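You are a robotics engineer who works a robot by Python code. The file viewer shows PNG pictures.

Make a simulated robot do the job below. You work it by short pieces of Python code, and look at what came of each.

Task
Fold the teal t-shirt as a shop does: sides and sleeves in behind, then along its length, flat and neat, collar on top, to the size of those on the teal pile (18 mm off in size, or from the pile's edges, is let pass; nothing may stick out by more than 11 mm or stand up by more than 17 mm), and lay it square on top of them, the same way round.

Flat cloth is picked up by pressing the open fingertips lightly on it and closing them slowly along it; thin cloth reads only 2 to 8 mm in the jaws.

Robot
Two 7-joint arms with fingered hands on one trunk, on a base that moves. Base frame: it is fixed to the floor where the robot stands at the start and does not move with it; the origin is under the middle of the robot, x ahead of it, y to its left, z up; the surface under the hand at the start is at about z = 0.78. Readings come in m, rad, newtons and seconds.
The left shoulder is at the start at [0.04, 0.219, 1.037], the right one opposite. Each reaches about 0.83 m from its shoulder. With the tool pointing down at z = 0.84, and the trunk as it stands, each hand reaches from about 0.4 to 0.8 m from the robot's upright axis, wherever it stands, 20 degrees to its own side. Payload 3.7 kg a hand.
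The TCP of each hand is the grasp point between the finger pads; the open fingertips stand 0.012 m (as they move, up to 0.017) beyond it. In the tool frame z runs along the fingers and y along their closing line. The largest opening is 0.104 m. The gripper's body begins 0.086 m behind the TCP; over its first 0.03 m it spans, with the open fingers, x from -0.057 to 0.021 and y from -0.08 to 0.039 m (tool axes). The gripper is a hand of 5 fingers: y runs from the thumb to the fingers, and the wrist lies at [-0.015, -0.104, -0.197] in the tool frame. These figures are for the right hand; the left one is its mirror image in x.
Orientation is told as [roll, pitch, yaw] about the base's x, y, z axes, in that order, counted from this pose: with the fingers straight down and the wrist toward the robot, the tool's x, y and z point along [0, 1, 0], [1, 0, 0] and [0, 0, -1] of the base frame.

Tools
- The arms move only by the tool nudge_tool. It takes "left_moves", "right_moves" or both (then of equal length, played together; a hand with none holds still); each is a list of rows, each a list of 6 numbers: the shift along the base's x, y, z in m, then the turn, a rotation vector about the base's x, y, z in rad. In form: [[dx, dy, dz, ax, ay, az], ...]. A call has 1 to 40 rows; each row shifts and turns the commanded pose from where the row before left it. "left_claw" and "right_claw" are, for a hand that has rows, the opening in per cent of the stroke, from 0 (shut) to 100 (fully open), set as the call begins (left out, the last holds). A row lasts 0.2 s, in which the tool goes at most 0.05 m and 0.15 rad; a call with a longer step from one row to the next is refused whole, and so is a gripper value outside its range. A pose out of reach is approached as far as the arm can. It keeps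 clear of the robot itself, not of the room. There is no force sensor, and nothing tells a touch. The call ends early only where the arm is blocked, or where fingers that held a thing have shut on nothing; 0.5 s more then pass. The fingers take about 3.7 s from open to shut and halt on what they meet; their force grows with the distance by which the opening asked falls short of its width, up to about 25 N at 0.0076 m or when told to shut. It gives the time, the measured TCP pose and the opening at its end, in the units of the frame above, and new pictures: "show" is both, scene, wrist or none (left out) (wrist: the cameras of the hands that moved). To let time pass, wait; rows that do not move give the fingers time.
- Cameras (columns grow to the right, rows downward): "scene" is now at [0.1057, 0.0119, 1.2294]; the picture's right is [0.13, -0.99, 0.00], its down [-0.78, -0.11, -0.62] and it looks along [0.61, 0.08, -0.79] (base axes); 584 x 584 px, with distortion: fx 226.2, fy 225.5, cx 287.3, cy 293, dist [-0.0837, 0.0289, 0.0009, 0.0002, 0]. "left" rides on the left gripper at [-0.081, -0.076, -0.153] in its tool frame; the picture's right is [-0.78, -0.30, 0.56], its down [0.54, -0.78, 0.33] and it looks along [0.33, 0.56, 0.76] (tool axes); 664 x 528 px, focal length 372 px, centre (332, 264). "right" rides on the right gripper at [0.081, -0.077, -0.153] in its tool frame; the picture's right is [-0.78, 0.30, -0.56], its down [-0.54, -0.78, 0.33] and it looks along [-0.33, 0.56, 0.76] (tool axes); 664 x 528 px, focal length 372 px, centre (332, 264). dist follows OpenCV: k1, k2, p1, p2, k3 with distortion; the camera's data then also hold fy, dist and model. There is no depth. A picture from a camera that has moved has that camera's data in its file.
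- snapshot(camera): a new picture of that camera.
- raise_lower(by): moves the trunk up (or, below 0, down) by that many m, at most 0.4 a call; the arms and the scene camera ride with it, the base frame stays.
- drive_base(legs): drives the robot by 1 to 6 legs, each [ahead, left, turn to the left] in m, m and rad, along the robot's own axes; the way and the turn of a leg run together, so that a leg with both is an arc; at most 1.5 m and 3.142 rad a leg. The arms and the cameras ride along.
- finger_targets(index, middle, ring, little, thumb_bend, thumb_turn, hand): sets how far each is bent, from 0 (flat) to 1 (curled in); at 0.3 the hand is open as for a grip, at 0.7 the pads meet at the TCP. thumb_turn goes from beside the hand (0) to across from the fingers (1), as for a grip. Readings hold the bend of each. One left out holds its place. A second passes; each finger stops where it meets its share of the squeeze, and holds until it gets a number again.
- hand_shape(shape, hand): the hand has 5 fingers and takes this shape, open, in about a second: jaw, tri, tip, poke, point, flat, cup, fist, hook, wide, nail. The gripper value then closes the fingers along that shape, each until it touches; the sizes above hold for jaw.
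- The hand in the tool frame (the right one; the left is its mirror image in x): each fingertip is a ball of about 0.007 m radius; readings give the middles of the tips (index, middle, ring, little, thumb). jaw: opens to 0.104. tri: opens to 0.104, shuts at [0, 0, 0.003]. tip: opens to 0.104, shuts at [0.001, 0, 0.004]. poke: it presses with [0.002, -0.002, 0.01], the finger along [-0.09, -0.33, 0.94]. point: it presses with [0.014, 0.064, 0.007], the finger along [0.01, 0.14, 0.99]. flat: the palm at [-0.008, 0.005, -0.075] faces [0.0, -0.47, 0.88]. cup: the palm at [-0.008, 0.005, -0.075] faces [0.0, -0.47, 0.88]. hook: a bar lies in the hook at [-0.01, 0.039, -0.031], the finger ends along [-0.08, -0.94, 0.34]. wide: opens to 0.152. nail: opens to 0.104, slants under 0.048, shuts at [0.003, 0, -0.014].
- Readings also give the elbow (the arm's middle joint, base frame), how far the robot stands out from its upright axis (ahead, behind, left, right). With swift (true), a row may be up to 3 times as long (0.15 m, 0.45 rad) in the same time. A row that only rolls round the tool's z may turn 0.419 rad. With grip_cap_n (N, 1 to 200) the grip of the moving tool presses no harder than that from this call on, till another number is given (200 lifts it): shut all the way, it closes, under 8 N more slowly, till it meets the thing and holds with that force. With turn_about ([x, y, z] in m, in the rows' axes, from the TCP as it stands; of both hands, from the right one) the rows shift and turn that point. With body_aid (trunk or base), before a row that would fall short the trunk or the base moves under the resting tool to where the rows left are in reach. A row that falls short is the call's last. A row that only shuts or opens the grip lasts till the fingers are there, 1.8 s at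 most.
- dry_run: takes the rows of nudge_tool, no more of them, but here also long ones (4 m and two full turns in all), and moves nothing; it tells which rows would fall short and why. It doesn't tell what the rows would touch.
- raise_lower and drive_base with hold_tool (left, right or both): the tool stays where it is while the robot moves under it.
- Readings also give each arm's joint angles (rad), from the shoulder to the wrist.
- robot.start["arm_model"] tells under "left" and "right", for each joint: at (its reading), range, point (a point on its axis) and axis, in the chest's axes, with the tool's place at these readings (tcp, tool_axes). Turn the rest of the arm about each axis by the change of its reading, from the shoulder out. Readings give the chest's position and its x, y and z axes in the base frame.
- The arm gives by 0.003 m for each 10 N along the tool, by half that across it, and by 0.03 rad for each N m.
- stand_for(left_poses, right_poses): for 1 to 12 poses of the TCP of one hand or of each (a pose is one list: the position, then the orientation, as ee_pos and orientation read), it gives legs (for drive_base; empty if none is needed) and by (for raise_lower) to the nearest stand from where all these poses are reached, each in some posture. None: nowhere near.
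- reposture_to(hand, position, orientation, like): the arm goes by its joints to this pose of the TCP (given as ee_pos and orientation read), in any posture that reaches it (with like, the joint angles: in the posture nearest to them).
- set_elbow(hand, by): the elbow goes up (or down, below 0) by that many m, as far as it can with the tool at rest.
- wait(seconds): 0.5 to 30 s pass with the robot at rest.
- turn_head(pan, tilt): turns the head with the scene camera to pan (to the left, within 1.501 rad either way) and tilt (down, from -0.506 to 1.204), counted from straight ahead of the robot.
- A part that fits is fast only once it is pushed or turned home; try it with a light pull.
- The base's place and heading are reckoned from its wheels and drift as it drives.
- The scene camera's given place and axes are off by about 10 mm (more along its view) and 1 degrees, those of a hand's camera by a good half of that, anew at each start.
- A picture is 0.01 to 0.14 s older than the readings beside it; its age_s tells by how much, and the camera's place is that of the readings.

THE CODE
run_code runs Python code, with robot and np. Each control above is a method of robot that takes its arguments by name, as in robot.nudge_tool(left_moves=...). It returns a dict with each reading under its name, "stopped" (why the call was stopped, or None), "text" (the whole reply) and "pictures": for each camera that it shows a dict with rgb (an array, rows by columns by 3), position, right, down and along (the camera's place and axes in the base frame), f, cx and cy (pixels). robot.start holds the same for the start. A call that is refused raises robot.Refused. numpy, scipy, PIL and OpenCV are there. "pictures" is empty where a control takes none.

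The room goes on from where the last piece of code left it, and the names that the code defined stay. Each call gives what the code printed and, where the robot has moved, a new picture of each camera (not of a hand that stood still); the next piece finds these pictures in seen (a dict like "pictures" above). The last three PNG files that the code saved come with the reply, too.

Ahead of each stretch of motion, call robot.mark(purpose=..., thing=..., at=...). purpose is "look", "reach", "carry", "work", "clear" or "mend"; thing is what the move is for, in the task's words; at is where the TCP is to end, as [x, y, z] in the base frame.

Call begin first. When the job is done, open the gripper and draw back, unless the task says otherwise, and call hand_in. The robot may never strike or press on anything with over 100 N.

Request:
begin()

```text
The code runs in /workdir/runs/start0.
time_s: 0.0
left_ee_pos: [0.4985, 0.3024, 1.0975]
left_orientation: [-0.007, 0.007, 0.007]
left_finger_gap: 0.1036
left_shape: jaw
left_bend: [0.3, 0.3, 0.3, 0.3, 0.3, 0.97]
left_fingertips: [[-0.0058, 0.0586, 0.0026], [0.0107, 0.0595, 0.0044], [0.028, 0.06, -0.0002], [0.0422, 0.0572, -0.0191], [-0.0003, -0.0597, 0.0024]]
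left_joint angles: [1.991, 0.976, -1.272, 1.621, 1.456, -1.693, 0.63]
left_elbow: [0.2149, 0.4709, 1.122]
right_ee_pos: [0.4477, -0.1812, 1.0563]
right_orientation: [0.005, -0.002, -0.005]
right_finger_gap: 0.1036
right_shape: jaw
right_bend: [0.3, 0.3, 0.3, 0.3, 0.3, 0.97]
right_fingertips: [[0.0063, 0.0584, 0.0035], [-0.0108, 0.059, 0.0045], [-0.0277, 0.0589, 0.0001], [-0.0429, 0.0569, -0.019], [-0.0003, -0.0593, 0.0022]]
right_joint angles: [1.988, 0.852, -1.312, 1.967, 1.463, -1.703, 1.096]
right_elbow: [0.2418, -0.4448, 1.1319]
trunk travel left (down, up): [-0.274, 0.197]
robot x, y, heading: [-0.0003, 0.0028, 0.003]
stands out: [0.58, 0.41, 0.54, 0.51]
chest position: [0.0017, 0.0005, 1.0365]
chest axes: [[1.0, 0.0, -0.0014], [0.0, 1.0, -0.0004], [0.0014, 0.0004, 1.0]]
head pan, tilt: [0.134, 0.902]
at 0 s; pictures: scene, right, left
```

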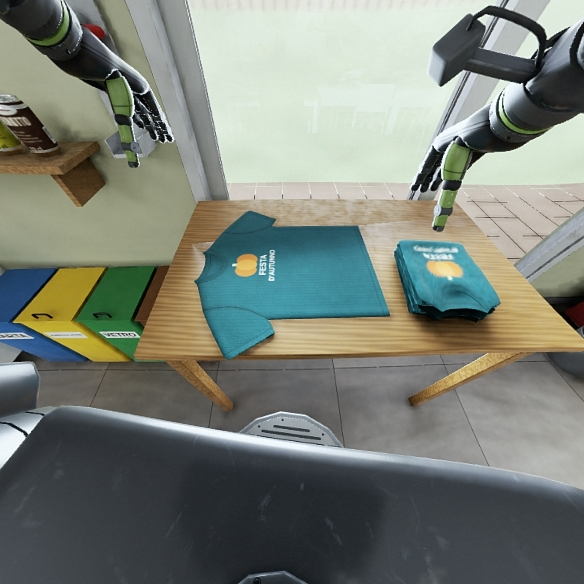

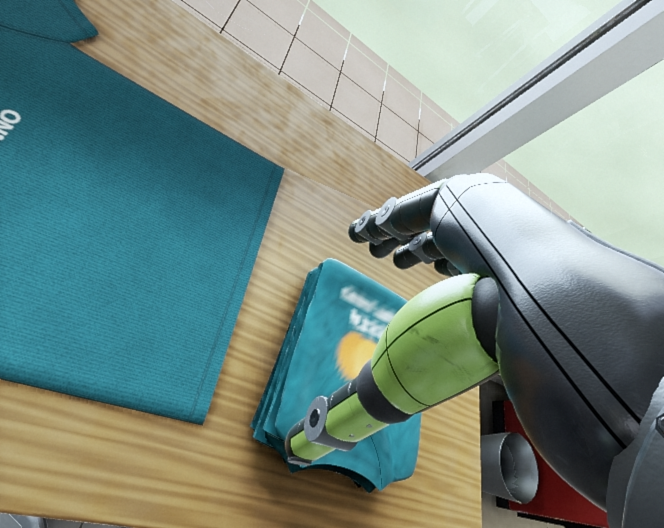

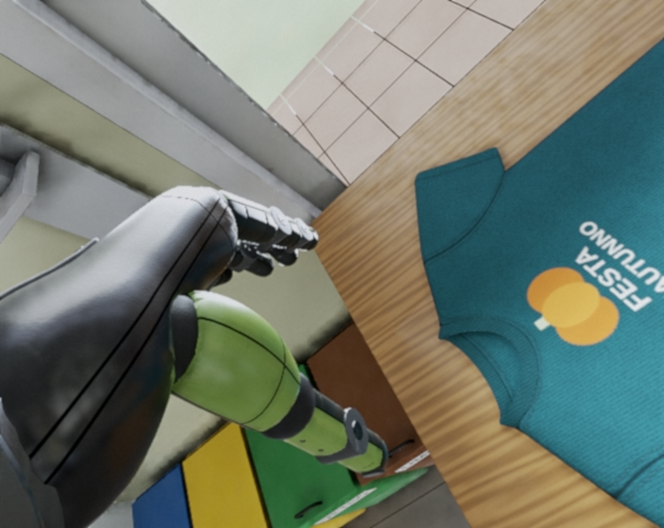

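```python
import cv2, json
from PIL import Image
print(robot.start.keys())
for k,p in robot.start['pictures'].items():
    print(k,{a:(b if a!='rgb' else b.shape) for a,b in p.items()})
print(robot.start['arm_model'])
print([m for m in dir(robot) if not m.startswith('_')])
p=robot.start['pictures']['scene']
Image.fromarray(p['rgb'][170:390,120:584]).resize((464*3,220*3),Image.LANCZOS).save('s.png')
```

```text
dict_keys(['stopped', 'text', 'time_s', 'left_ee_pos', 'left_orientation', 'left_finger_gap', 'left_shape', 'left_bend', 'left_fingertips', 'left_joint angles', 'left_elbow', 'right_ee_pos', 'right_orientation', 'right_finger_gap', 'right_shape', 'right_bend', 'right_fingertips', 'right_joint angles', 'right_elbow', 'trunk travel left (down, up)', 'robot x, y, heading', 'stands out', 'chest position', 'chest axes', 'head pan, tilt', 'pictures', 'arm_model'])
scene {'position': array([0.1057, 0.0119, 1.2294]), 'right': array([ 1.342e-01, -9.909e-01,  2.000e-04]), 'down': array([-0.7789, -0.1056, -0.6182]), 'along': array([ 0.6126,  0.0828, -0.786 ]), 'f': 226.2, 'cx': 287.3, 'cy': 293.0, 'fy': 225.5, 'dist': array([-0.0837,  0.0289,  0.0009,  0.0002,  0.    ]), 'model': 'radial', 'age_s': 0.092, 'rgb': (584, 584, 3)}
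right {'position': array([ 0.3715, -0.1006,  1.2093]), 'right': array([ 0.291 , -0.7807,  0.553 ]), 'down': array([-0.7783, -0.5294, -0.3379]), 'along': array([ 0.5565, -0.332 , -0.7616]), 'f': 372.1, 'cx': 332.0, 'cy': 264.0, 'age_s': 0.085, 'rgb': (528, 664, 3)}
left {'position': array([0.4235, 0.2215, 1.2516]), 'right': array([-0.2947, -0.7812, -0.5504]), 'down': array([-0.7828,  0.5277, -0.3299]), 'along': array([ 0.5482,  0.3336, -0.767 ]), 'f': 372.1, 'cx': 332.0, 'cy': 264.0, 'age_s': 0.065, 'rgb': (528, 664, 3)}
{'left': {'at': [1.99194, 0.97494, -1.27217, 1.62228, 1.45508, -1.69227, 0.63059], 'range': [[-1.15192, 2.96706], [-0.40143, 2.56563], [-2.56563, 2.56563], [0.03491, 2.51327], [-2.86234, 2.86234], [-2.00713, 2.00713], [-3.00197, 3.00197]], 'point': [[0.0386, 0.1502, 0.0007], [0.0386, 0.2187, 0.0007], [0.0873, 0.2975, 0.0227], [0.213, 0.4705, 0.0857], [0.2776, 0.4323, 0.1452], [0.3918, 0.3171, 0.2607], [0.4247, 0.3171, 0.2166]], 'axis': [[0.0, -1.0, -0.0004], [-0.41, -0.0004, 0.9121], [-0.5119, -0.8276, -0.2304], [0.614, -0.1648, -0.7719], [-0.5737, 0.5784, -0.5799], [-0.4675, -0.8126, -0.348], [-0.598, 0.0008, 0.8015]], 'slides': [False, False, False, False, False, False, False], 'tcp': [0.4954, 0.3016, 0.063], 'tool_axes': [[-0.0062, 1.0, -0.0056], [1.0, 0.0062, -0.0048], [-0.0047, -0.0056, -1.0]]}, 'right': {'at': [1.98863, 0.85224, -1.31161, 1.96768, 1.46259, -1.70414, 1.09572], 'range': [[-1.15192, 2.96706], [-0.40143, 2.56563], [-2.56563, 2.56563], [0.03491, 2.51327], [-2.86234, 2.86234], [-2.00713, 2.00713], [-3.00197, 3.00197]], 'point': [[0.0386, -0.151, 0.0006], [0.0386, -0.2196, 0.0006], [0.0958, -0.2912, 0.026], [0.2405, -0.4457, 0.0961], [0.2826, -0.3724, 0.1413], [0.3392, -0.1977, 0.2181], [0.3725, -0.1976, 0.1743]], 'axis': [[0.0, -1.0, -0.0004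], [0.4071, 0.0004, -0.9134], [0.6012, -0.7529, 0.2677], [-0.5697, -0.169, 0.8043], [0.2844, 0.8777, 0.3858], [0.705, -0.4641, 0.5362], [0.6061, 0.0017, -0.7954]], 'slides': [False, False, False, False, False, False, False], 'tcp': [0.4447, -0.182, 0.0215], 'tool_axes': [[0.0049, 1.0, 0.0059], [1.0, -0.0049, 0.0053], [0.0054, 0.0059, -1.0]]}}
['Refused', 'start']
at 0 s; pictures: s.png
```

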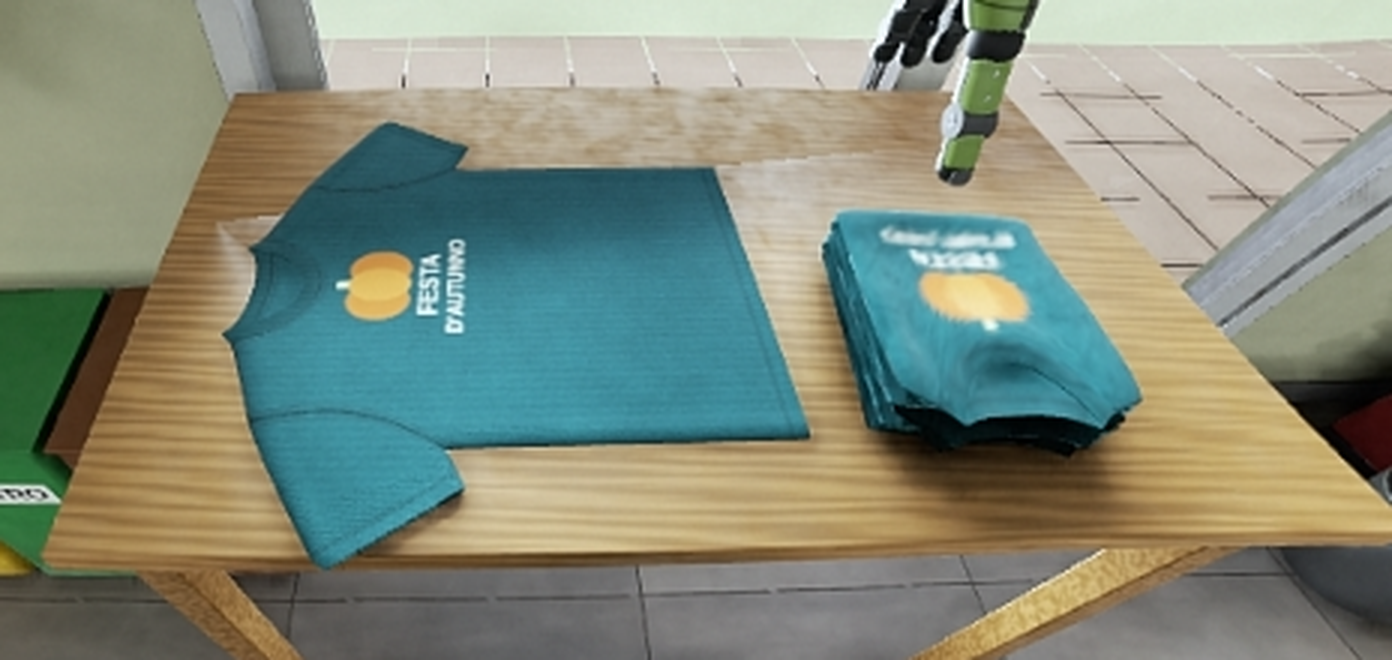

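```python
def proj(p,P):
    P=np.asarray(P,float); d=P-p['position']
    x=d@p['right']; y=d@p['down']; z=d@p['along']
    z=np.where(z<1e-3,1e-3,z)
    x=x/z; y=y/z
    if 'dist' in p and p['dist'] is not None:
        k1,k2,p1,p2,k3=p['dist']; r2=x*x+y*y
        f=1+k1*r2+k2*r2**2+k3*r2**3
        x,y=x*f+2*p1*x*y+p2*(r2+2*x*x), y*f+p1*(r2+2*y*y)+2*p2*x*y
    return np.stack([p['cx']+p['f']*x,p['cy']+p.get('fy',p['f'])*y],-1)
def ray(p,uv):
    K=np.array([[p['f'],0,p['cx']],[0,p.get('fy',p['f']),p['cy']],[0,0,1]])
    d=np.array(p.get('dist',np.zeros(5)),float)
    n=cv2.undistortPointsIter(np.array(uv,float).reshape(1,1,2),K,d,None,None,(3,100,1e-9)).ravel()
    v=n[0]*p['right']+n[1]*p['down']+p['along']
    return v/np.linalg.norm(v)
def hit(p,uv,z):
    v=ray(p,uv); return p['position']+v*(z-p['position'][2])/v[2]
def tri(obs):
    A=np.zeros((3,3));b=np.zeros(3)
    for p,uv in obs:
        v=ray(p,uv);M=np.eye(3)-np.outer(v,v);A+=M;b+=M@p['position']
    X=np.linalg.solve(A,b)
    return X,[float(np.linalg.norm(np.cross(X-p['position'],ray(p,uv)))) for p,uv in obs]
def ortho(p,z,xr=(0.25,0.95),yr=(-0.6,0.55),s=1000,grid=0.05,name=None,marks=()):
    xs=np.arange(xr[1],xr[0],-1/s); ys=np.arange(yr[1],yr[0],-1/s)
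    X,Y=np.meshgrid(xs,ys,indexing='ij')
    uv=proj(p,np.stack([X,Y,np.full_like(X,z)],-1)).astype(np.float32)
    im=cv2.remap(np.ascontiguousarray(p['rgb']),uv[...,0],uv[...,1],cv2.INTER_CUBIC)
    if grid:
        ov=im.copy()
        for x in np.arange(np.ceil(xr[0]/grid)*grid,xr[1],grid):
            r=int(round((xr[1]-x)*s)); cv2.line(ov,(0,r),(im.shape[1],r),(255,255,255),1); cv2.putText(im,'%.2f'%x,(2,r-2),0,0.4,(255,0,0),1);cv2.putText(ov,'%.2f'%x,(2,r-2),0,0.4,(255,0,0),1)
        for y in np.arange(np.ceil(yr[0]/grid)*grid,yr[1],grid):
            c=int(round((yr[1]-y)*s)); cv2.line(ov,(c,0),(c,im.shape[0]),(255,255,255),1); cv2.putText(im,'%.2f'%y,(c+2,12),0,0.4,(255,0,0),1);cv2.putText(ov,'%.2f'%y,(c+2,12),0,0.4,(255,0,0),1)
        im=cv2.addWeighted(im,0.7,ov,0.3,0)
    for m in marks:
        cv2.drawMarker(im,(int(round((yr[1]-m[1])*s)),int(round((xr[1]-m[0])*s))),(255,0,255),cv2.MARKER_CROSS,10,1)
    if name: Image.fromarray(im).save(name)
    return im
P0=robot.start['pictures']
for k in P0: ortho(P0[k],0.78,name=f'o_{k}.png')
```

```text
at 0 s; pictures: o_scene.png, o_right.png, o_left.png
```

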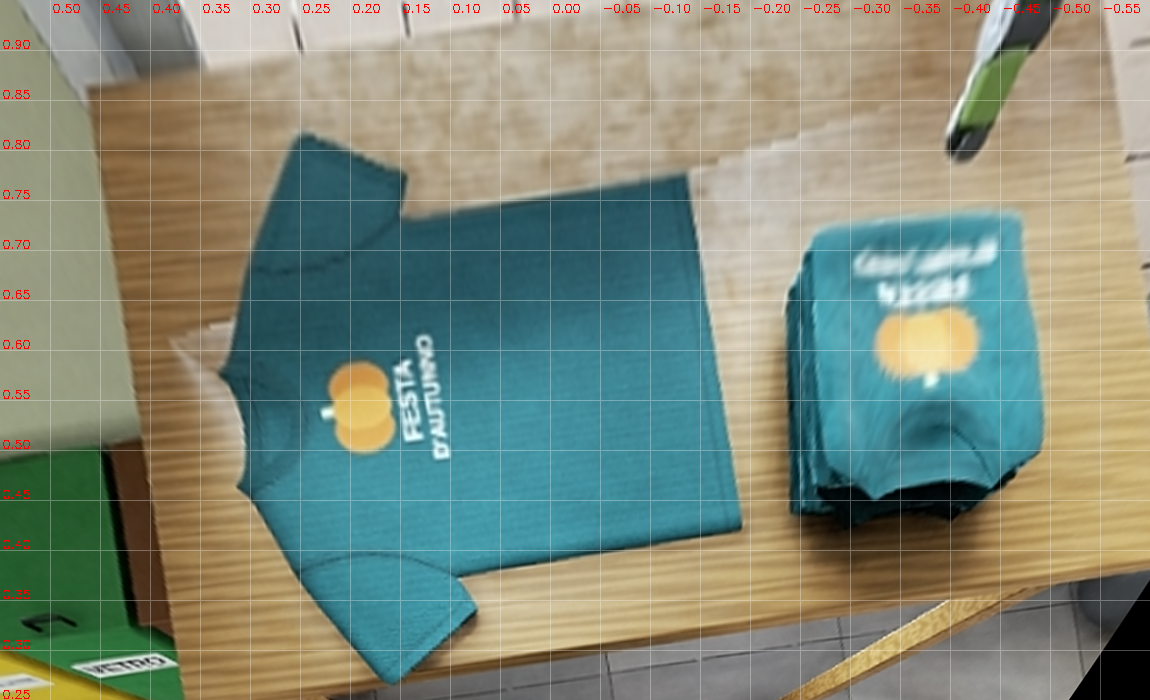

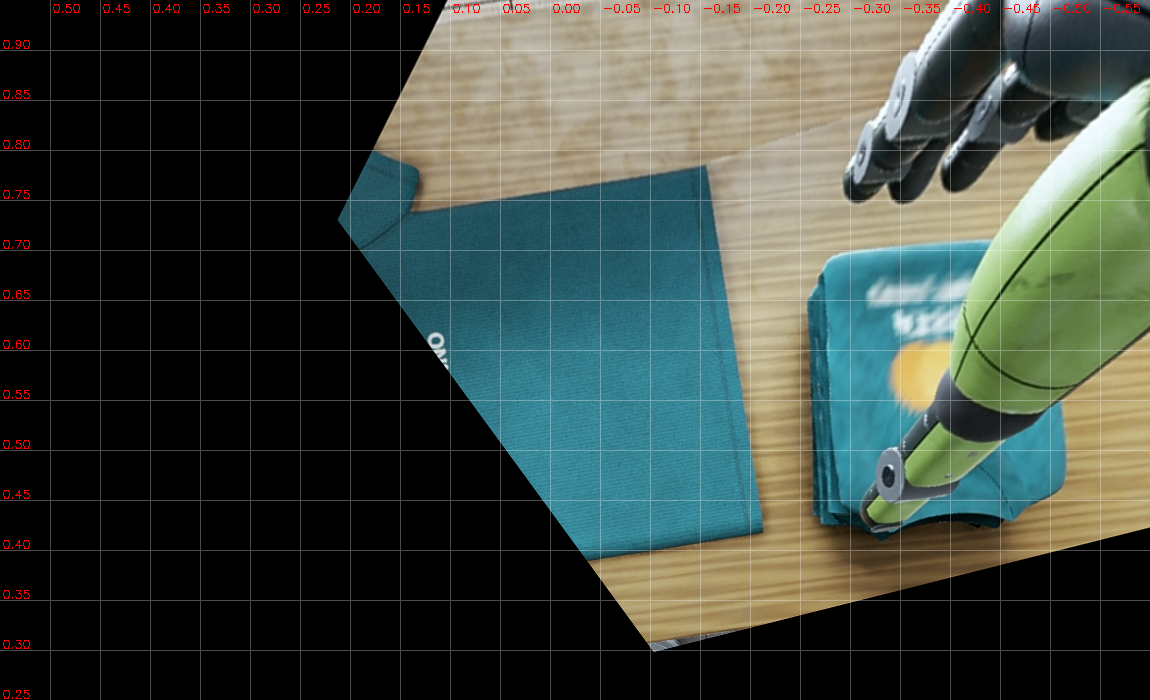

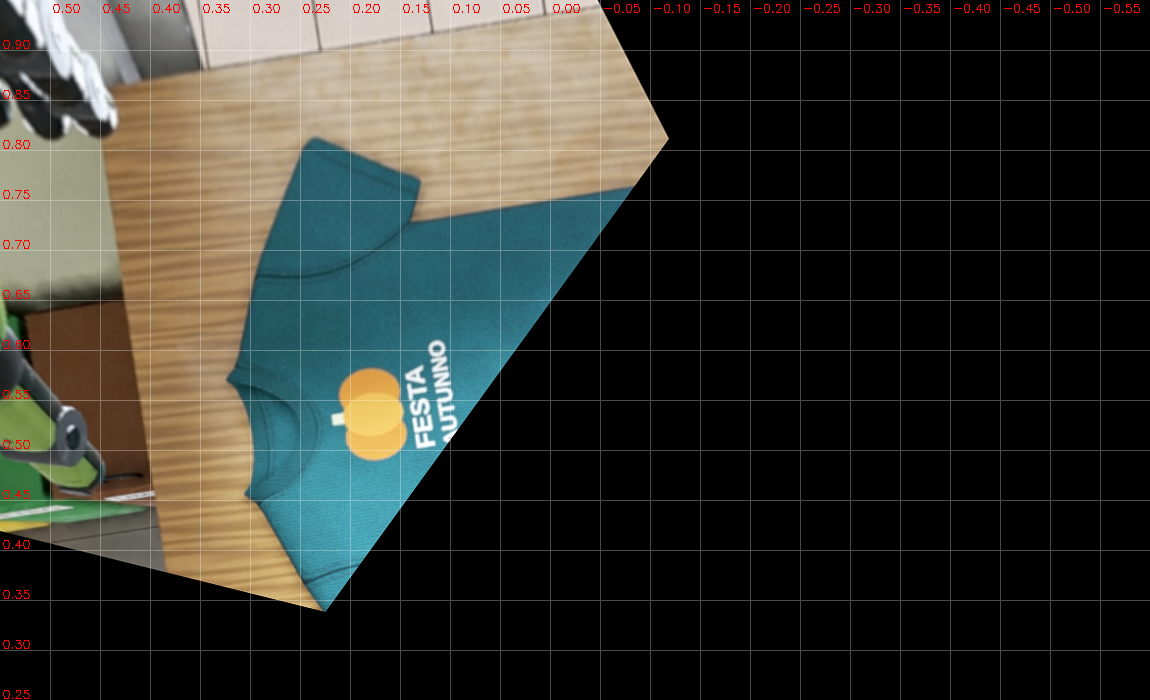

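```python
def crop(p,box,k,name,grid=20):
    x0,y0,x1,y1=box
    im=np.array(Image.fromarray(p['rgb'][y0:y1,x0:x1]).resize(((x1-x0)*k,(y1-y0)*k),Image.BICUBIC))
    if grid:
        for x in range((x0//grid+1)*grid,x1,grid):
            c=int((x-x0+.5)*k); cv2.line(im,(c,0),(c,8),(255,0,0),1); cv2.putText(im,str(x),(c-10,20),0,0.4,(255,0,0),1)
        for y in range((y0//grid+1)*grid,y1,grid):
            r=int((y-y0+.5)*k); cv2.line(im,(0,r),(8,r),(255,0,0),1); cv2.putText(im,str(y),(10,r+4),0,0.4,(255,0,0),1)
    Image.fromarray(im).save(name)
crop(P0['scene'],(380,225,515,335),8,'a.png',10)
crop(P0['right'],(230,240,450,510),4,'b.png')
crop(P0['left'],(390,130,664,528),3,'c.png')
```

```text
at 0 s; pictures: a.png, b.png, c.png
```

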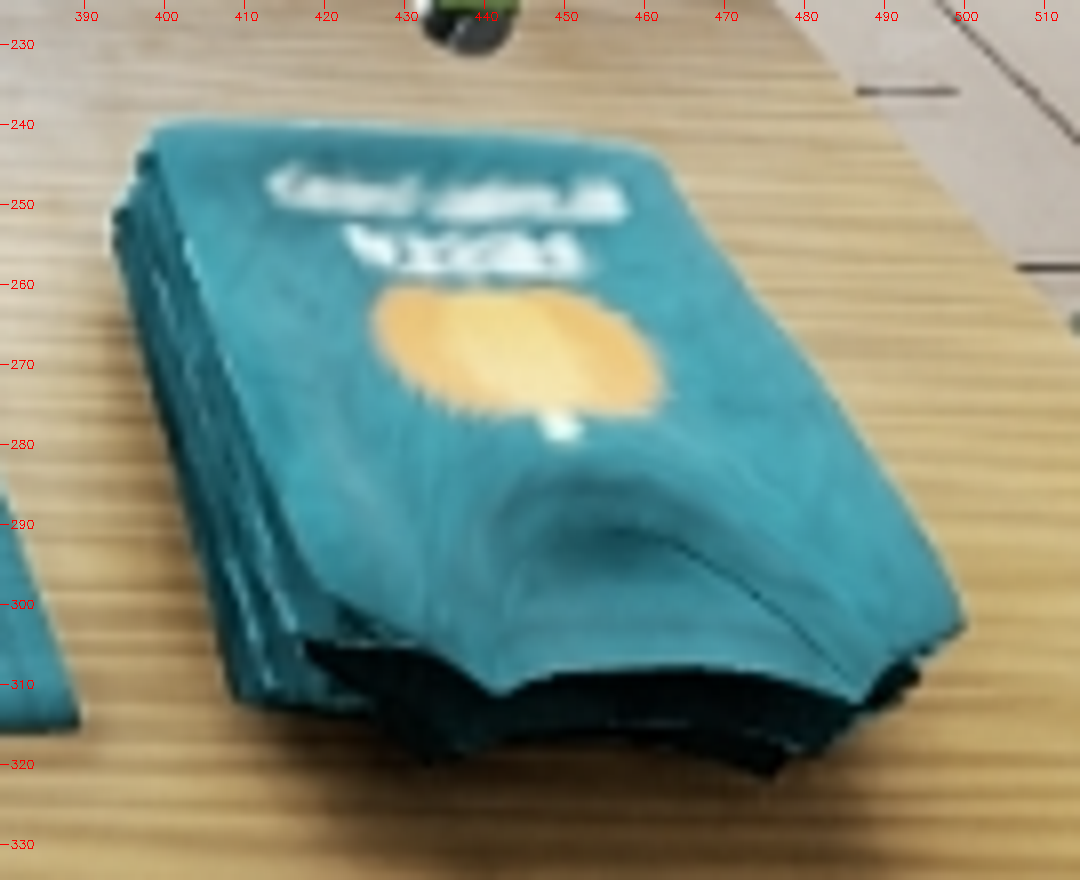

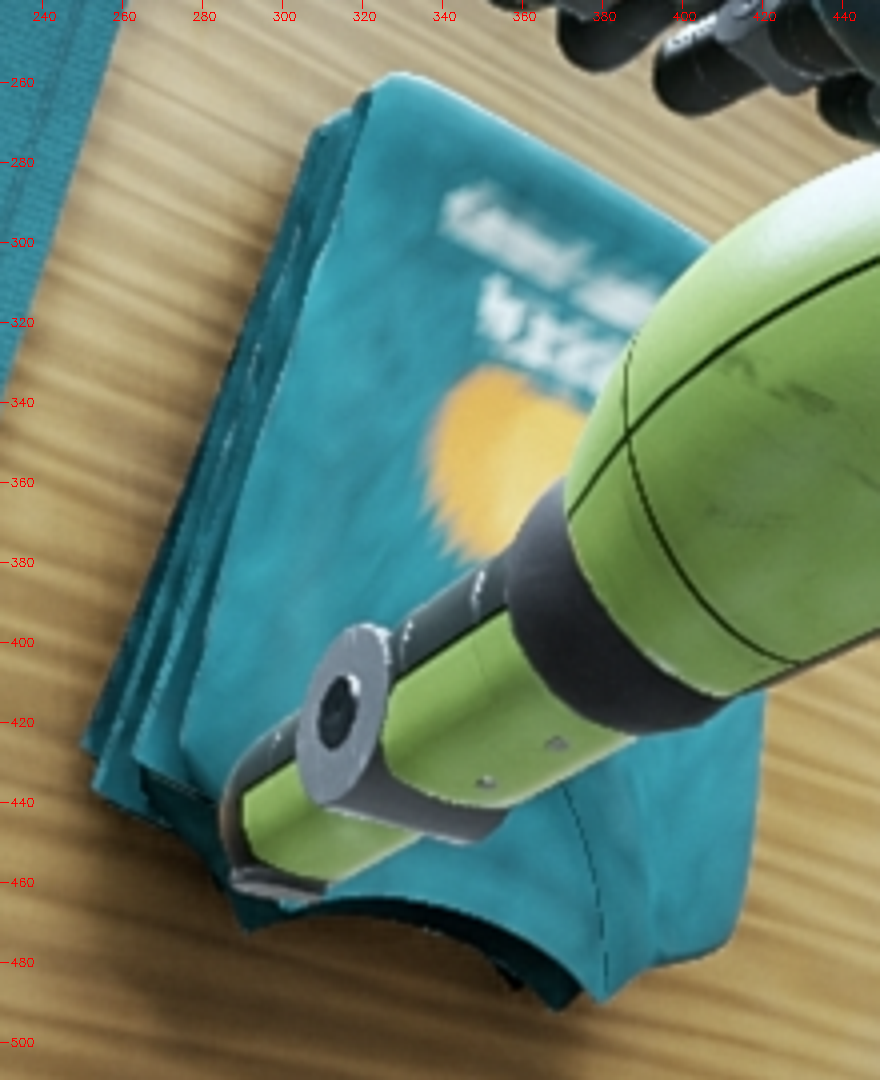

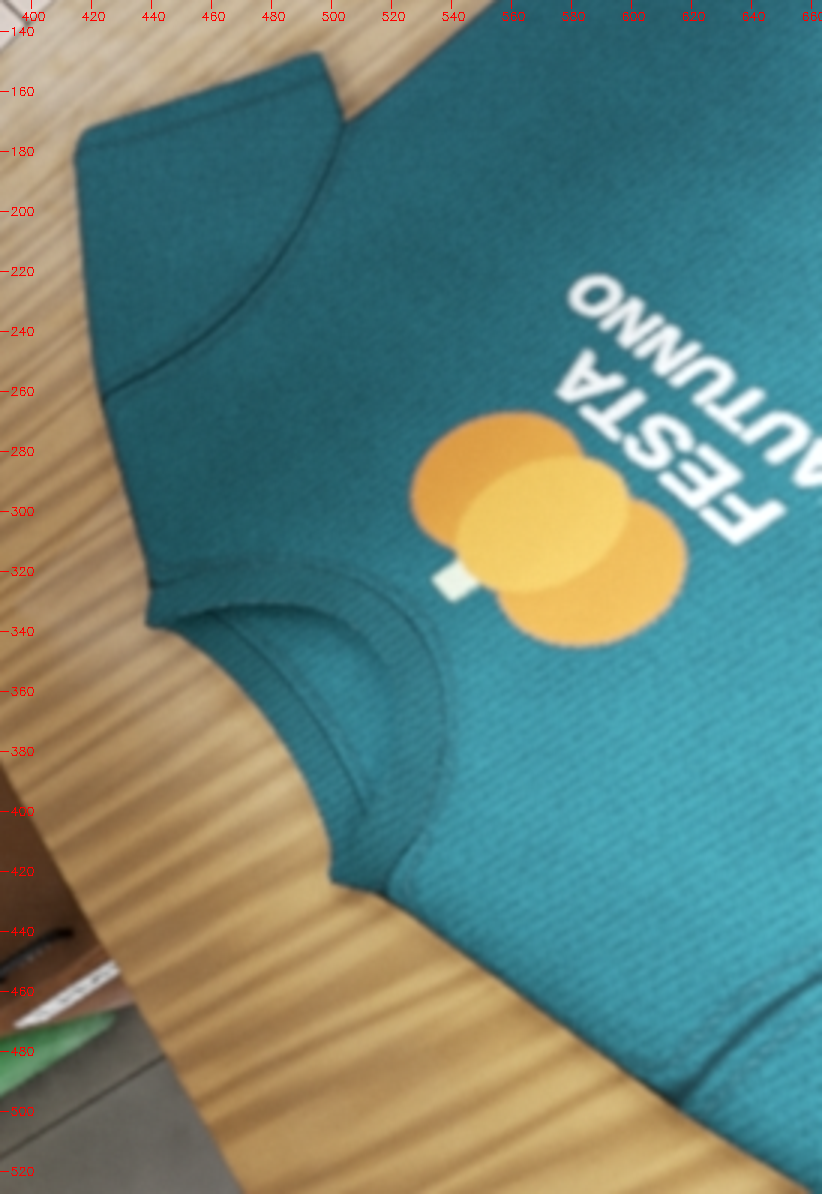

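```python
from scipy.spatial.transform import Rotation as Rot
from scipy.optimize import least_squares
from scipy import ndimage as ndi
def teal(rgb):
    f=rgb.astype(float)+4
    return ndi.gaussian_filter((f[...,2]-f[...,0])/(f[...,2]+f[...,0]),0.5)
def contour(p,seed,th=0.1):
    t=teal(p['rgb']); k=4
    T=cv2.resize(t,None,fx=k,fy=k,interpolation=cv2.INTER_CUBIC)
    lab,n=ndi.label(T>th); m=ndi.binary_fill_holes(lab==lab[seed[1]*k,seed[0]*k])
    c=max(cv2.findContours(m.astype(np.uint8),cv2.RETR_EXTERNAL,cv2.CHAIN_APPROX_NONE)[0],key=len)[:,0,:]
    c=(c+0.5)/k-0.5
    h,w=t.shape
    ok=(c[:,0]>2)&(c[:,0]<w-3)&(c[:,1]>2)&(c[:,1]<h-3)
    return c[ok]
def rays(p,uv):
    K=np.array([[p['f'],0,p['cx']],[0,p.get('fy',p['f']),p['cy']],[0,0,1]])
    d=np.array(p.get('dist',np.zeros(5)),float)
    n=cv2.undistortPointsIter(np.array(uv,float).reshape(-1,1,2),K,d,None,None,(3,50,1e-9))[:,0,:]
    return n[:,:1]*p['right']+n[:,1:]*p['down']+p['along']
def hits(p,uv,z):
    v=rays(p,uv); return p['position']+v*((z-p['position'][2])/v[:,2:])
def adj(p,d):
    q=dict(p); R=Rot.from_rotvec(d[3:]).as_matrix()
    q['position']=p['position']+d[:3]
    for k in('right','down','along'): q[k]=R@p[k]
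    return q
cs=contour(P0['scene'],(320,270)); cr=contour(P0['right'],(100,250)); cl=contour(P0['left'],(620,180))
from scipy.spatial import cKDTree
def res(v):
    s=adj(P0['scene'],v[:6]); r=adj(P0['right'],v[6:12]); l=adj(P0['left'],v[12:18]); z=0.783+v[18]
    S=hits(s,cs,z)[:,:2]; T=cKDTree(S); out=[]
    for q,c in((r,cr[::25]),(l,cl[::25])):
        X=hits(q,c,z)[:,:2]; d,i=T.query(X)
        t=S[(i+8)%len(S)]-S[i-8]; t/=np.linalg.norm(t,axis=1)[:,None]
        out.append(((X-S[i])[:,0]*t[:,1]-(X-S[i])[:,1]*t[:,0])/0.003)
    sig=np.r_[[.008]*3,[.012]*3,[.005]*3,[.007]*3,[.005]*3,[.007]*3,.004]
    return np.r_[np.concatenate(out),v/sig]
sol=least_squares(res,np.zeros(19),x_scale=0.01,loss='soft_l1',diff_step=None)
print(sol.x.round(4),np.std(sol.fun[:-19])*3)
CS=adj(P0['scene'],sol.x[:6]);CR=adj(P0['right'],sol.x[6:12]);CL=adj(P0['left'],sol.x[12:18])
for nm,a,b in [('neck right',(486.3,312),(380.5,490)),('shoulder right',(499.5,303),(411,476)),('far left',(399.5,240.5),(325,258.5)),('hem left',(417.5,305),(263,427.5)),('low neck left',(433,320),(291.5,472)),('low neck right',(476,321.5),(369,492)),('low hem',(409,312),(253,436)),('low far',(393.7,251),(308,272))]:
    X,e=tri([(CS,a),(CR,b)]); print(nm,X.round(4),np.round(e,4))
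ortho(CS,0.783,name='a.png')
```

```text
[ 2.652e-01  0.000e+00 -1.810e-02 -2.000e-04  1.000e-04  3.000e-04
  2.000e-03  1.116e-01  1.700e-03  1.000e-04  0.000e+00 -0.000e+00
 -4.930e-02 -2.074e-01 -4.060e-02 -0.000e+00  0.000e+00 -1.000e-04
  4.242e-01] 0.2857108363903594
neck right [0.374  0.008  1.2074] [0. 0.]
shoulder right [0.3742 0.0076 1.2074] [0. 0.]
far left [0.376  0.0096 1.2075] [0. 0.]
hem left [0.3741 0.0094 1.2072] [0. 0.]
low neck left [0.3738 0.009  1.2071] [0. 0.]
low neck right [0.374  0.0079 1.207 ] [0.0001 0.0001]
low hem [0.374  0.0095 1.207 ] [0. 0.]
low far [0.3759 0.0096 1.2072] [0. 0.]
at 0 s; pictures: a.png
```

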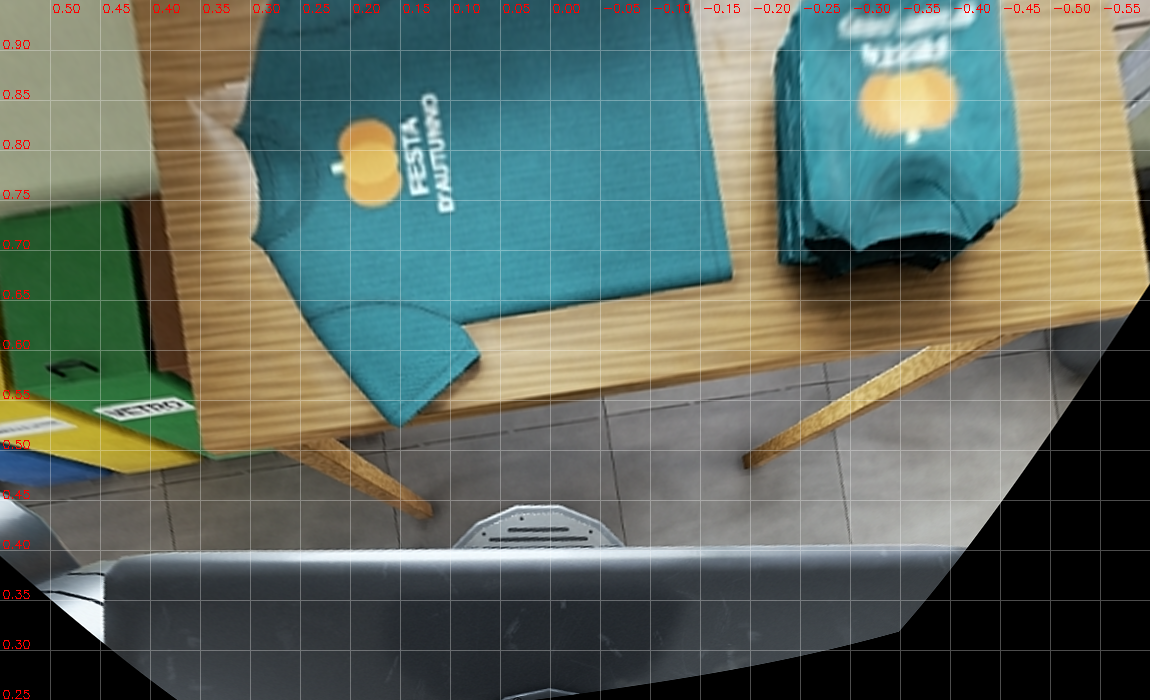

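```python
Ts=cKDTree(cs)
def res(v):
    s=adj(P0['scene'],v[:6]); r=adj(P0['right'],v[6:12]); l=adj(P0['left'],v[12:18]); z=0.783+v[18]
    out=[]
    for q,c in((r,cr[::25]),(l,cl[::25])):
        X=proj(s,hits(q,c,z)); d,i=Ts.query(X)
        t=cs[(i+8)%len(cs)]-cs[i-8]; t/=np.linalg.norm(t,axis=1)[:,None]
        e=((X-cs[i])[:,0]*t[:,1]-(X-cs[i])[:,1]*t[:,0])/1.0
        out.append(np.sign(e)*np.sqrt(2*(np.sqrt(1+e*e)-1)))
    sig=np.r_[[.008]*3,[.012]*3,[.005]*3,[.007]*3,[.005]*3,[.007]*3,.004]
    return np.r_[np.concatenate(out),v/sig]
sol=least_squares(res,np.zeros(19),x_scale=0.01)
print(sol.x.round(4),np.std(sol.fun[:-19]))
CAL=dict(scene=sol.x[:6],right=sol.x[6:12],left=sol.x[12:18])
CS=adj(P0['scene'],sol.x[:6]);CR=adj(P0['right'],sol.x[6:12]);CL=adj(P0['left'],sol.x[12:18])
for nm,a,b in [('neck right',(486.3,312),(380.5,490)),('shoulder right',(499.5,303),(411,476)),('far left',(399.5,240.5),(325,258.5)),('hem left',(417.5,305),(263,427.5)),('low neck left',(433,320),(291.5,472)),('low neck right',(476,321.5),(369,492)),('low hem',(409,312),(253,436)),('low far',(393.7,251),(308,272))]:
    X,e=tri([(CS,a),(CR,b)]); print(nm,X.round(4),np.round(e,4))
ortho(CS,0.783,name='a.png')
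ortho(CS,0.835,xr=(0.33,0.73),yr=(-0.55,-0.15),s=2000,name='b.png')
ortho(CR,0.835,xr=(0.33,0.73),yr=(-0.55,-0.15),s=2000,name='c.png');
```

```text
[-0.0082 -0.0053  0.0068 -0.0093 -0.0026 -0.0044  0.0022  0.0037 -0.0035
  0.0037  0.0046 -0.0028  0.001  -0.0017  0.0001 -0.0023 -0.0022  0.0033
  0.0004] 1.746917385823638
neck right [ 0.4217 -0.4093  0.8325] [0.0002 0.0002]
shoulder right [ 0.4474 -0.4453  0.8388] [0.0003 0.0003]
far left [ 0.6353 -0.2431  0.844 ] [0.0016 0.0016]
hem left [ 0.4324 -0.2585  0.8171] [0.002 0.002]
low neck left [ 0.4085 -0.3079  0.7977] [0.0057 0.0057]
low neck right [ 0.4201 -0.4163  0.796 ] [0.0058 0.0058]
low hem [ 0.4259 -0.2539  0.7946] [0.0044 0.0044]
low far [ 0.6251 -0.2384  0.8127] [0.0003 0.0003]
at 0 s; pictures: a.png, b.png, c.png
```

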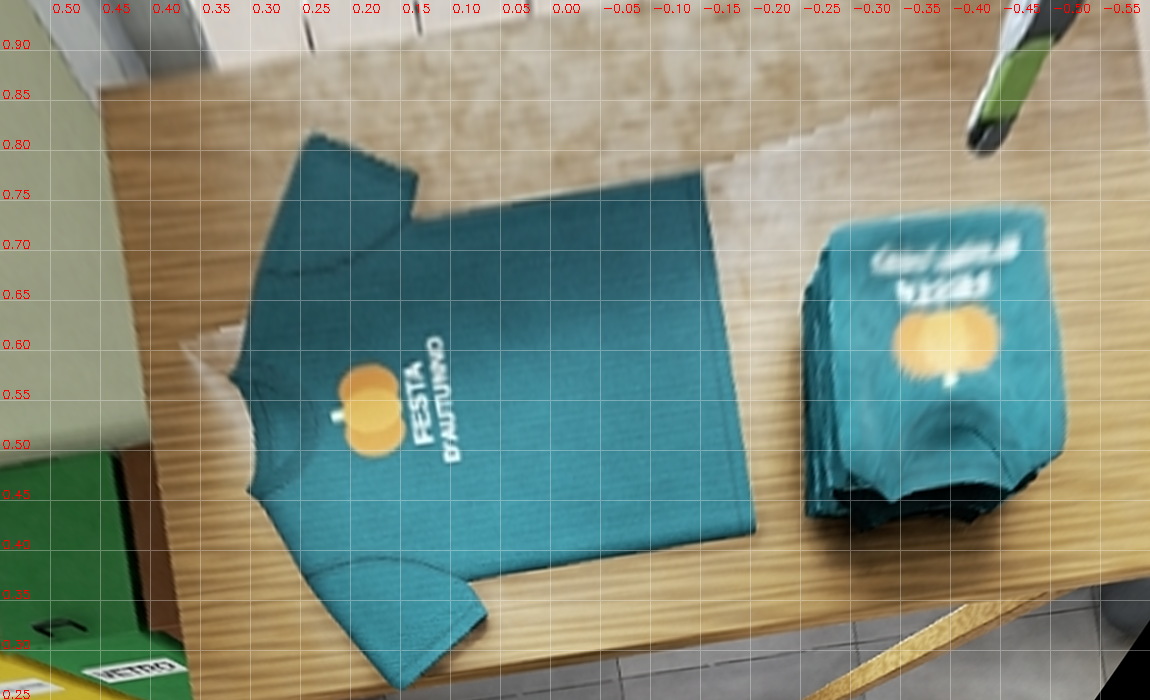

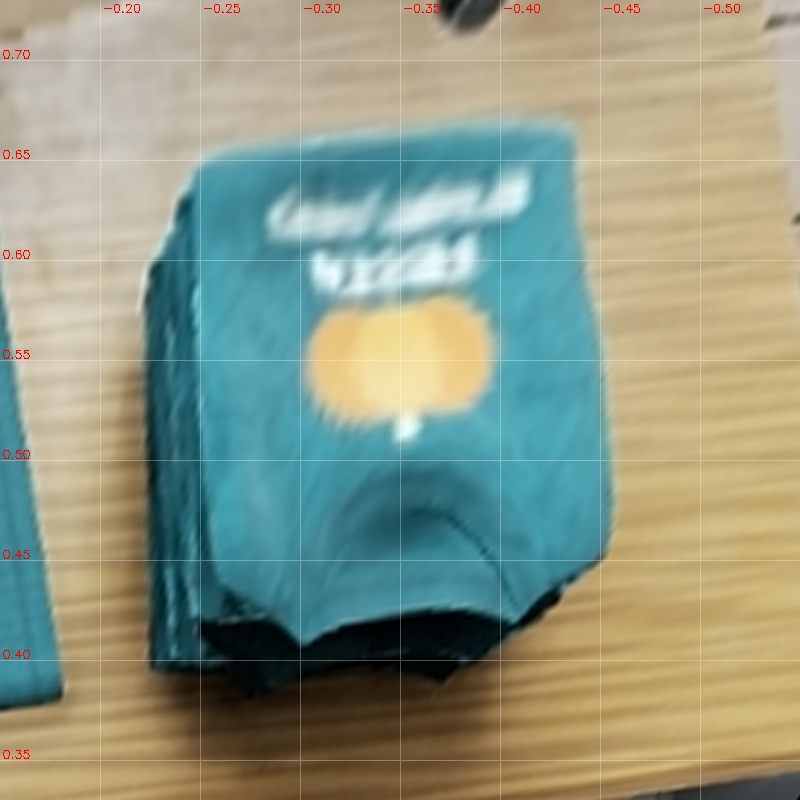

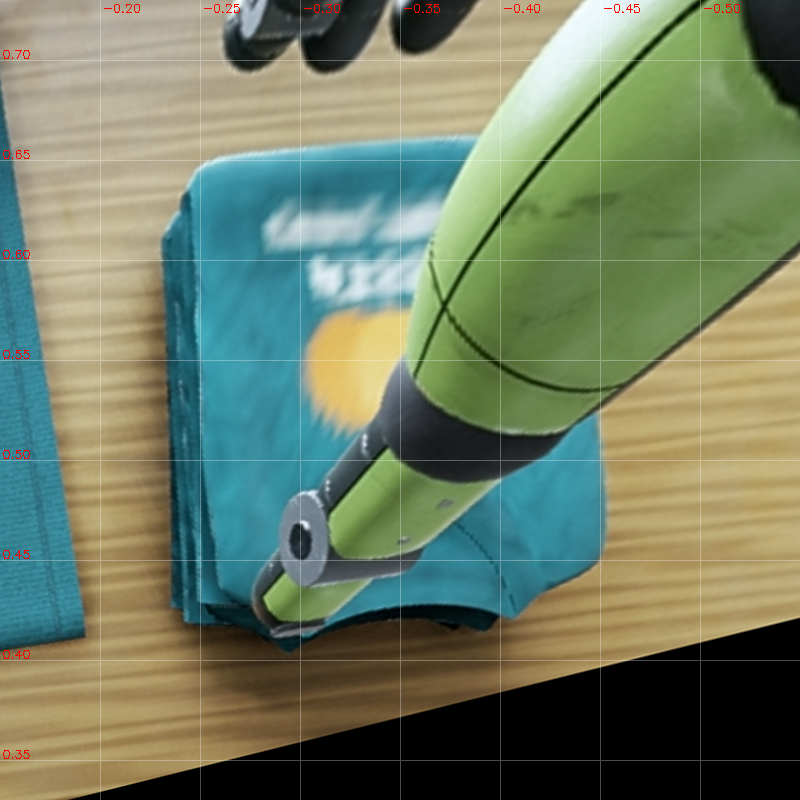

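```python
ZT=0.78
S=hits(CS,cs,0.783)[:,:2]; Rr=hits(CR,cr,0.783)[:,:2]; Ll=hits(CL,cl,0.783)[:,:2]
th=np.radians(9.4); U=np.array([np.cos(th),np.sin(th),0]); V=np.array([-np.sin(th),np.cos(th),0]); H=np.array([0.598,-0.1785,0])
def uvof(X): d=np.asarray(X)[...,:2]-H[:2]; return np.stack([d@U[:2],d@V[:2]],-1)
def W(u,v,h): return H+u*U+v*V+np.array([0,0,ZT+h])
for nm,C in(('scene',S),('right',Rr),('left',Ll)):
    q=uvof(C); print(nm,'u',q[:,0].min().round(3),q[:,0].max().round(3),'v',q[:,1].min().round(3),q[:,1].max().round(3))
    for v in(0.02,0.1,0.2,0.27):
        m=abs(q[:,1]-v)<0.004
        if m.any(): print('  v',v,q[m,0].min().round(4),q[m,0].max().round(4))
    for u in(-0.27,-0.095,0,0.095,0.27):
        m=abs(q[:,0]-u)<0.003
        if m.any(): print('  u',u,q[m,1].min().round(4),q[m,1].max().round(4))
R0=np.array([[0,1,0],[1,0,0],[0,0,-1.]]).T
def Rrpy(r,p,y): return Rot.from_euler('xyz',[r,p,y])
def ori(yaw,pitch=0,roll=0): return Rrpy(*np.radians([roll,pitch,yaw]))
last=robot.start
cmd={h:(np.array(last[h+'_ee_pos']),Rrpy(*last[h+'_orientation'])) for h in('left','right')}
from scipy.spatial.transform import Slerp
def seg(a,b,n,ease=True):
    t=np.arange(1,n+1)/n
    if ease: t=0.5*t+0.5*(3*t*t-2*t**3)
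    sl=Slerp([0,1],Rot.concatenate([a[1],b[1]]))
    return [(a[0]+(b[0]-a[0])*s,sl(min(s,1))) for s in t]
def rows(a,path):
    out=[]
    for b in path:
        out.append([float(x) for x in np.r_[b[0]-a[0],(b[1]*a[1].inv()).as_rotvec()]]); a=b
    return out
def show(r):
    print('t',r['time_s'],'stopped',r['stopped'])
    for h in('left','right'):
        p=np.array(r[h+'_ee_pos']); e=(Rrpy(*r[h+'_orientation'])*cmd[h][1].inv()).as_rotvec()
        print(h,p,'err mm',((p-cmd[h][0])*1000).round(1),'rot',e.round(3),'gap',r[h+'_finger_gap'],'bend',r[h+'_bend'])
def go(left=None,right=None,dry=False,**kw):
    global last
    a={}
    if left: a['left_moves']=rows(cmd['left'],left)
    if right: a['right_moves']=rows(cmd['right'],right)
    if dry: 
        r=robot.dry_run(**a); print(r['text']); return r
    r=robot.nudge_tool(**a,**kw); last=r
    if left: cmd['left']=left[-1]
    if right: cmd['right']=right[-1]
    show(r); return r
Y=9.4
def test(v,h):
    pts=[(0.095,0.05,0),(0.095,0.015,0),(0.03,0.14,0),(-0.05,0.2,0),(0.05,0.1,10),(0.125,0.025,25)]
    return [(W(u,v,z),ori(Y,p)) for u,z,p in pts]
go(test(0.45,'left'),test(0.03,'right'),dry=True);
crop(P0['right'],(150,150,300,440),4,'a.png')
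```

```text
scene u -0.28 0.279 v -0.002 0.495
  v 0.02 -0.182 0.1821
  v 0.1 -0.1821 0.1807
  v 0.2 -0.1819 0.179
  v 0.27 -0.1826 0.179
  u -0.27 0.3543 0.391
  u -0.095 0.0006 0.4769
  u 0 -0.0003 0.4812
  u 0.095 -0.0014 0.475
  u 0.27 0.3486 0.3874
right u -0.183 0.25 v -0.001 0.316
  v 0.02 -0.1825 0.1806
  v 0.1 -0.182 0.181
  v 0.2 0.1817 0.1822
  v 0.27 0.1828 0.1833
  u -0.095 0.0011 0.0015
  u 0 0.0001 0.0005
  u 0.095 -0.0008 -0.0005
left u -0.185 0.278 v 0.069 0.496
  v 0.1 0.1799 0.1803
  v 0.2 0.1794 0.1799
  v 0.27 0.1793 0.1797
  u -0.095 0.4752 0.4774
  u 0 0.4799 0.4802
  u 0.095 0.4726 0.4749
  u 0.27 0.3511 0.3866
right hand would fall short: row 6 (row 6: the arm is stretched; short by 0.047 m and 0.122 rad; no clear posture reaches the last pose from here; it does with the base 0.2 m ahead and 0.0 to the left; it does with the tool turned by [0.087, -0.524, 0.0] rad about the base axes; with body_aid the robot looks for a place from which the rows are in reach)
left fingertips at the last pose, as now bent (base frame): [[0.698, 0.288, 0.779], [0.696, 0.305, 0.778], [0.696, 0.322, 0.781], [0.699, 0.338, 0.799], [0.593, 0.277, 0.829]]
right fingertips at the last pose, as now bent (base frame): [[0.765, -0.115, 0.779], [0.768, -0.131, 0.778], [0.773, -0.148, 0.781], [0.781, -0.162, 0.799], [0.662, -0.138, 0.829]]
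at 0 s; pictures: scene, a.png
```

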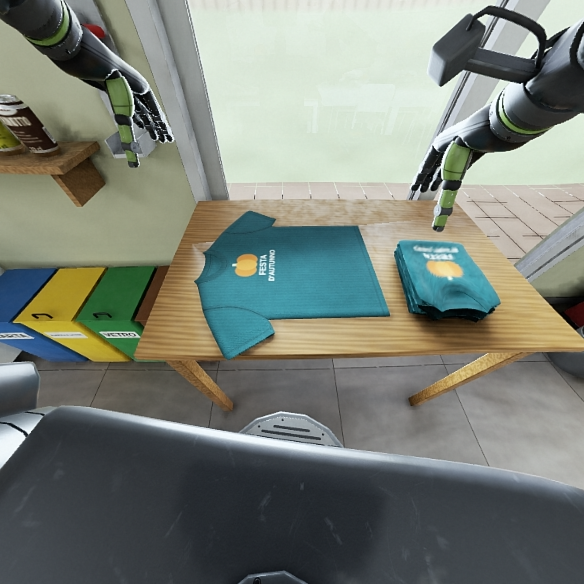

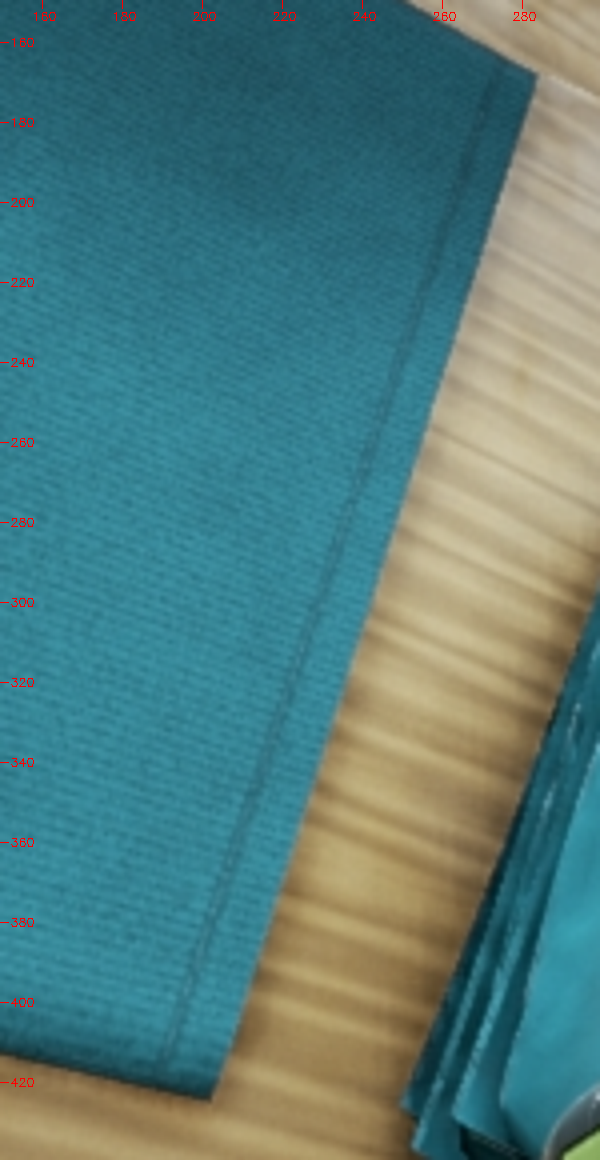

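```python
for u,p in[(0.105,10),(0.105,15),(0.09,15),(0.09,20),(0.13,0),(0.125,5)]:
    print(u,p)
    r=robot.dry_run(right_moves=rows(cmd['right'],[(W(0.095,0.03,0.015),ori(Y)),(W(-0.05,0.03,0.2),ori(Y)),(W(u,0.03,0.025),ori(Y,p))])); print(r['text'][:200])
for uv in[(232,408),(410,402),(287,412)]: print(hit(CS,uv,0.0).round(3))
for uv in[(135,358),(287,355),(580,349)]: print(hit(CS,uv,0.78).round(3))
```

```text
0.105 10
every row is in reach
right fingertips at the last pose, as now bent (base frame): [[0.75, -0.117, 0.793], [0.754, -0.134, 0.792], [0.757, -0.15, 0.796], [0.761, -0.165, 0.815], [0.638, -0.142, 0.814]
0.105 15
every row is in reach
right fingertips at the last pose, as now bent (base frame): [[0.749, -0.117, 0.788], [0.753, -0.134, 0.787], [0.756, -0.15, 0.791], [0.762, -0.165, 0.81], [0.639, -0.142, 0.819]
0.09 15
every row is in reach
right fingertips at the last pose, as now bent (base frame): [[0.734, -0.12, 0.788], [0.738, -0.136, 0.787], [0.742, -0.153, 0.791], [0.747, -0.167, 0.81], [0.624, -0.144, 0.819]
0.09 20
right hand would fall short: row 3 (row 3: the arm is stretched; short by 0.005 m and 0.0 rad; no clear posture reaches the last pose from here; it does with the base 0.1 m ahead and 0.0 to the left; 
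0.13 0
every row is in reach
right fingertips at the last pose, as now bent (base frame): [[0.776, -0.113, 0.803], [0.78, -0.129, 0.802], [0.783, -0.146, 0.806], [0.783, -0.161, 0.825], [0.662, -0.138, 0.804
0.125 5
every row is in reach
right fingertips at the last pose, as now bent (base frame): [[0.771, -0.114, 0.798], [0.775, -0.13, 0.797], [0.778, -0.147, 0.801], [0.78, -0.162, 0.82], [0.657, -0.139, 0.809]]
[0.294 0.301 0.   ]
[ 0.436 -0.605  0.   ]
[0.314 0.024 0.   ]
[0.234 0.35  0.78 ]
[0.288 0.028 0.78 ]
[ 0.386 -0.634  0.78 ]
at 0 s; pictures: scene
```

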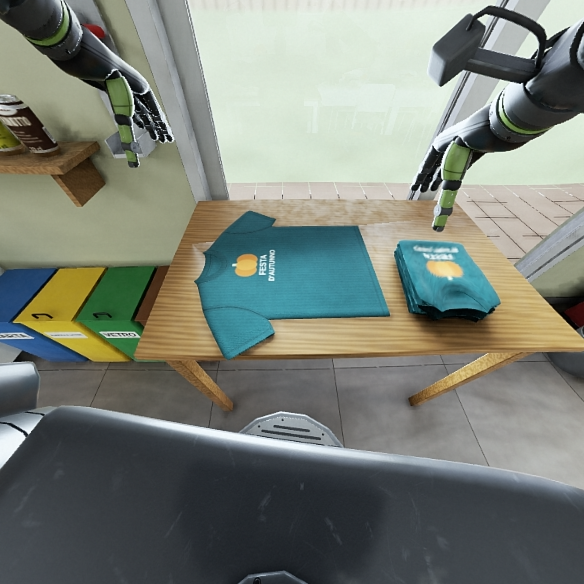

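```python
UL=0.097; VL=0.447; VR=0.028
robot.mark(purpose='reach',thing='teal t-shirt',at=list(W(UL,VR,0.015)))
r=go(seg(cmd['left'],(W(UL,VL,0.04),ori(Y)),12),seg(cmd['right'],(W(UL,VR,0.04),ori(Y)),12),left_claw=48,right_claw=48,show='both')
print(r['text'])
PA=r['pictures']
```

```text
t 3.6 stopped None
left [0.6195 0.2779 0.8207] err mm [-1.2 -0.4  0.7] rot [-0.002  0.002 -0.   ] gap 0.0496 bend [0.51, 0.51, 0.51, 0.51, 0.51, 1.0]
right [ 0.6887 -0.1351  0.8204] err mm [-0.4 -0.1  0.4] rot [ 0.005 -0.003 -0.003] gap 0.0496 bend [0.51, 0.51, 0.51, 0.51, 0.51, 1.0]
time_s: 3.6
left_ee_pos: [0.6195, 0.2779, 0.8207]
left_orientation: [-0.002, 0.002, 0.164]
left_finger_gap: 0.0496
left_shape: jaw
left_bend: [0.51, 0.51, 0.51, 0.51, 0.51, 1.0]
left_fingertips: [[-0.0064, 0.0324, 0.0048], [0.0112, 0.0325, 0.0031], [0.0276, 0.0319, 0.0001], [0.0421, 0.0343, -0.0121], [0.0003, -0.0332, 0.0032]]
left_joint angles: [1.491, 0.829, -1.501, 1.494, 1.011, -1.154, 0.935]
left_elbow: [0.2681, 0.4398, 1.0201]
right_ee_pos: [0.6887, -0.1351, 0.8204]
right_orientation: [0.004, -0.004, 0.161]
right_finger_gap: 0.0496
right_shape: jaw
right_bend: [0.51, 0.51, 0.51, 0.51, 0.51, 1.0]
right_fingertips: [[0.0063, 0.032, 0.0041], [-0.0116, 0.0324, 0.0037], [-0.027, 0.0328, -0.0001], [-0.0421, 0.0338, -0.0123], [0.0, -0.0326, 0.0026]]
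right_joint angles: [1.506, 0.41, -1.504, 1.054, 1.164, -1.009, 0.579]
right_elbow: [0.3381, -0.327, 1.019]
left joints allow a turn about the tool's z of: [1.571, -1.745]
right joints allow a turn about the tool's z of: [1.222, -0.873]
trunk travel left (down, up): [-0.274, 0.197]
robot x, y, heading: [-0.0003, 0.0028, 0.003]
stands out: [0.76, 0.41, 0.51, 0.4]
chest position: [0.003, 0.0008, 1.0362]
chest axes: [[1.0, 0.0, -0.0028], [0.0, 1.0, -0.0006], [0.0028, 0.0006, 1.0]]
head pan, tilt: [0.134, 0.902]
at 4 s; pictures: scene, right, left
```

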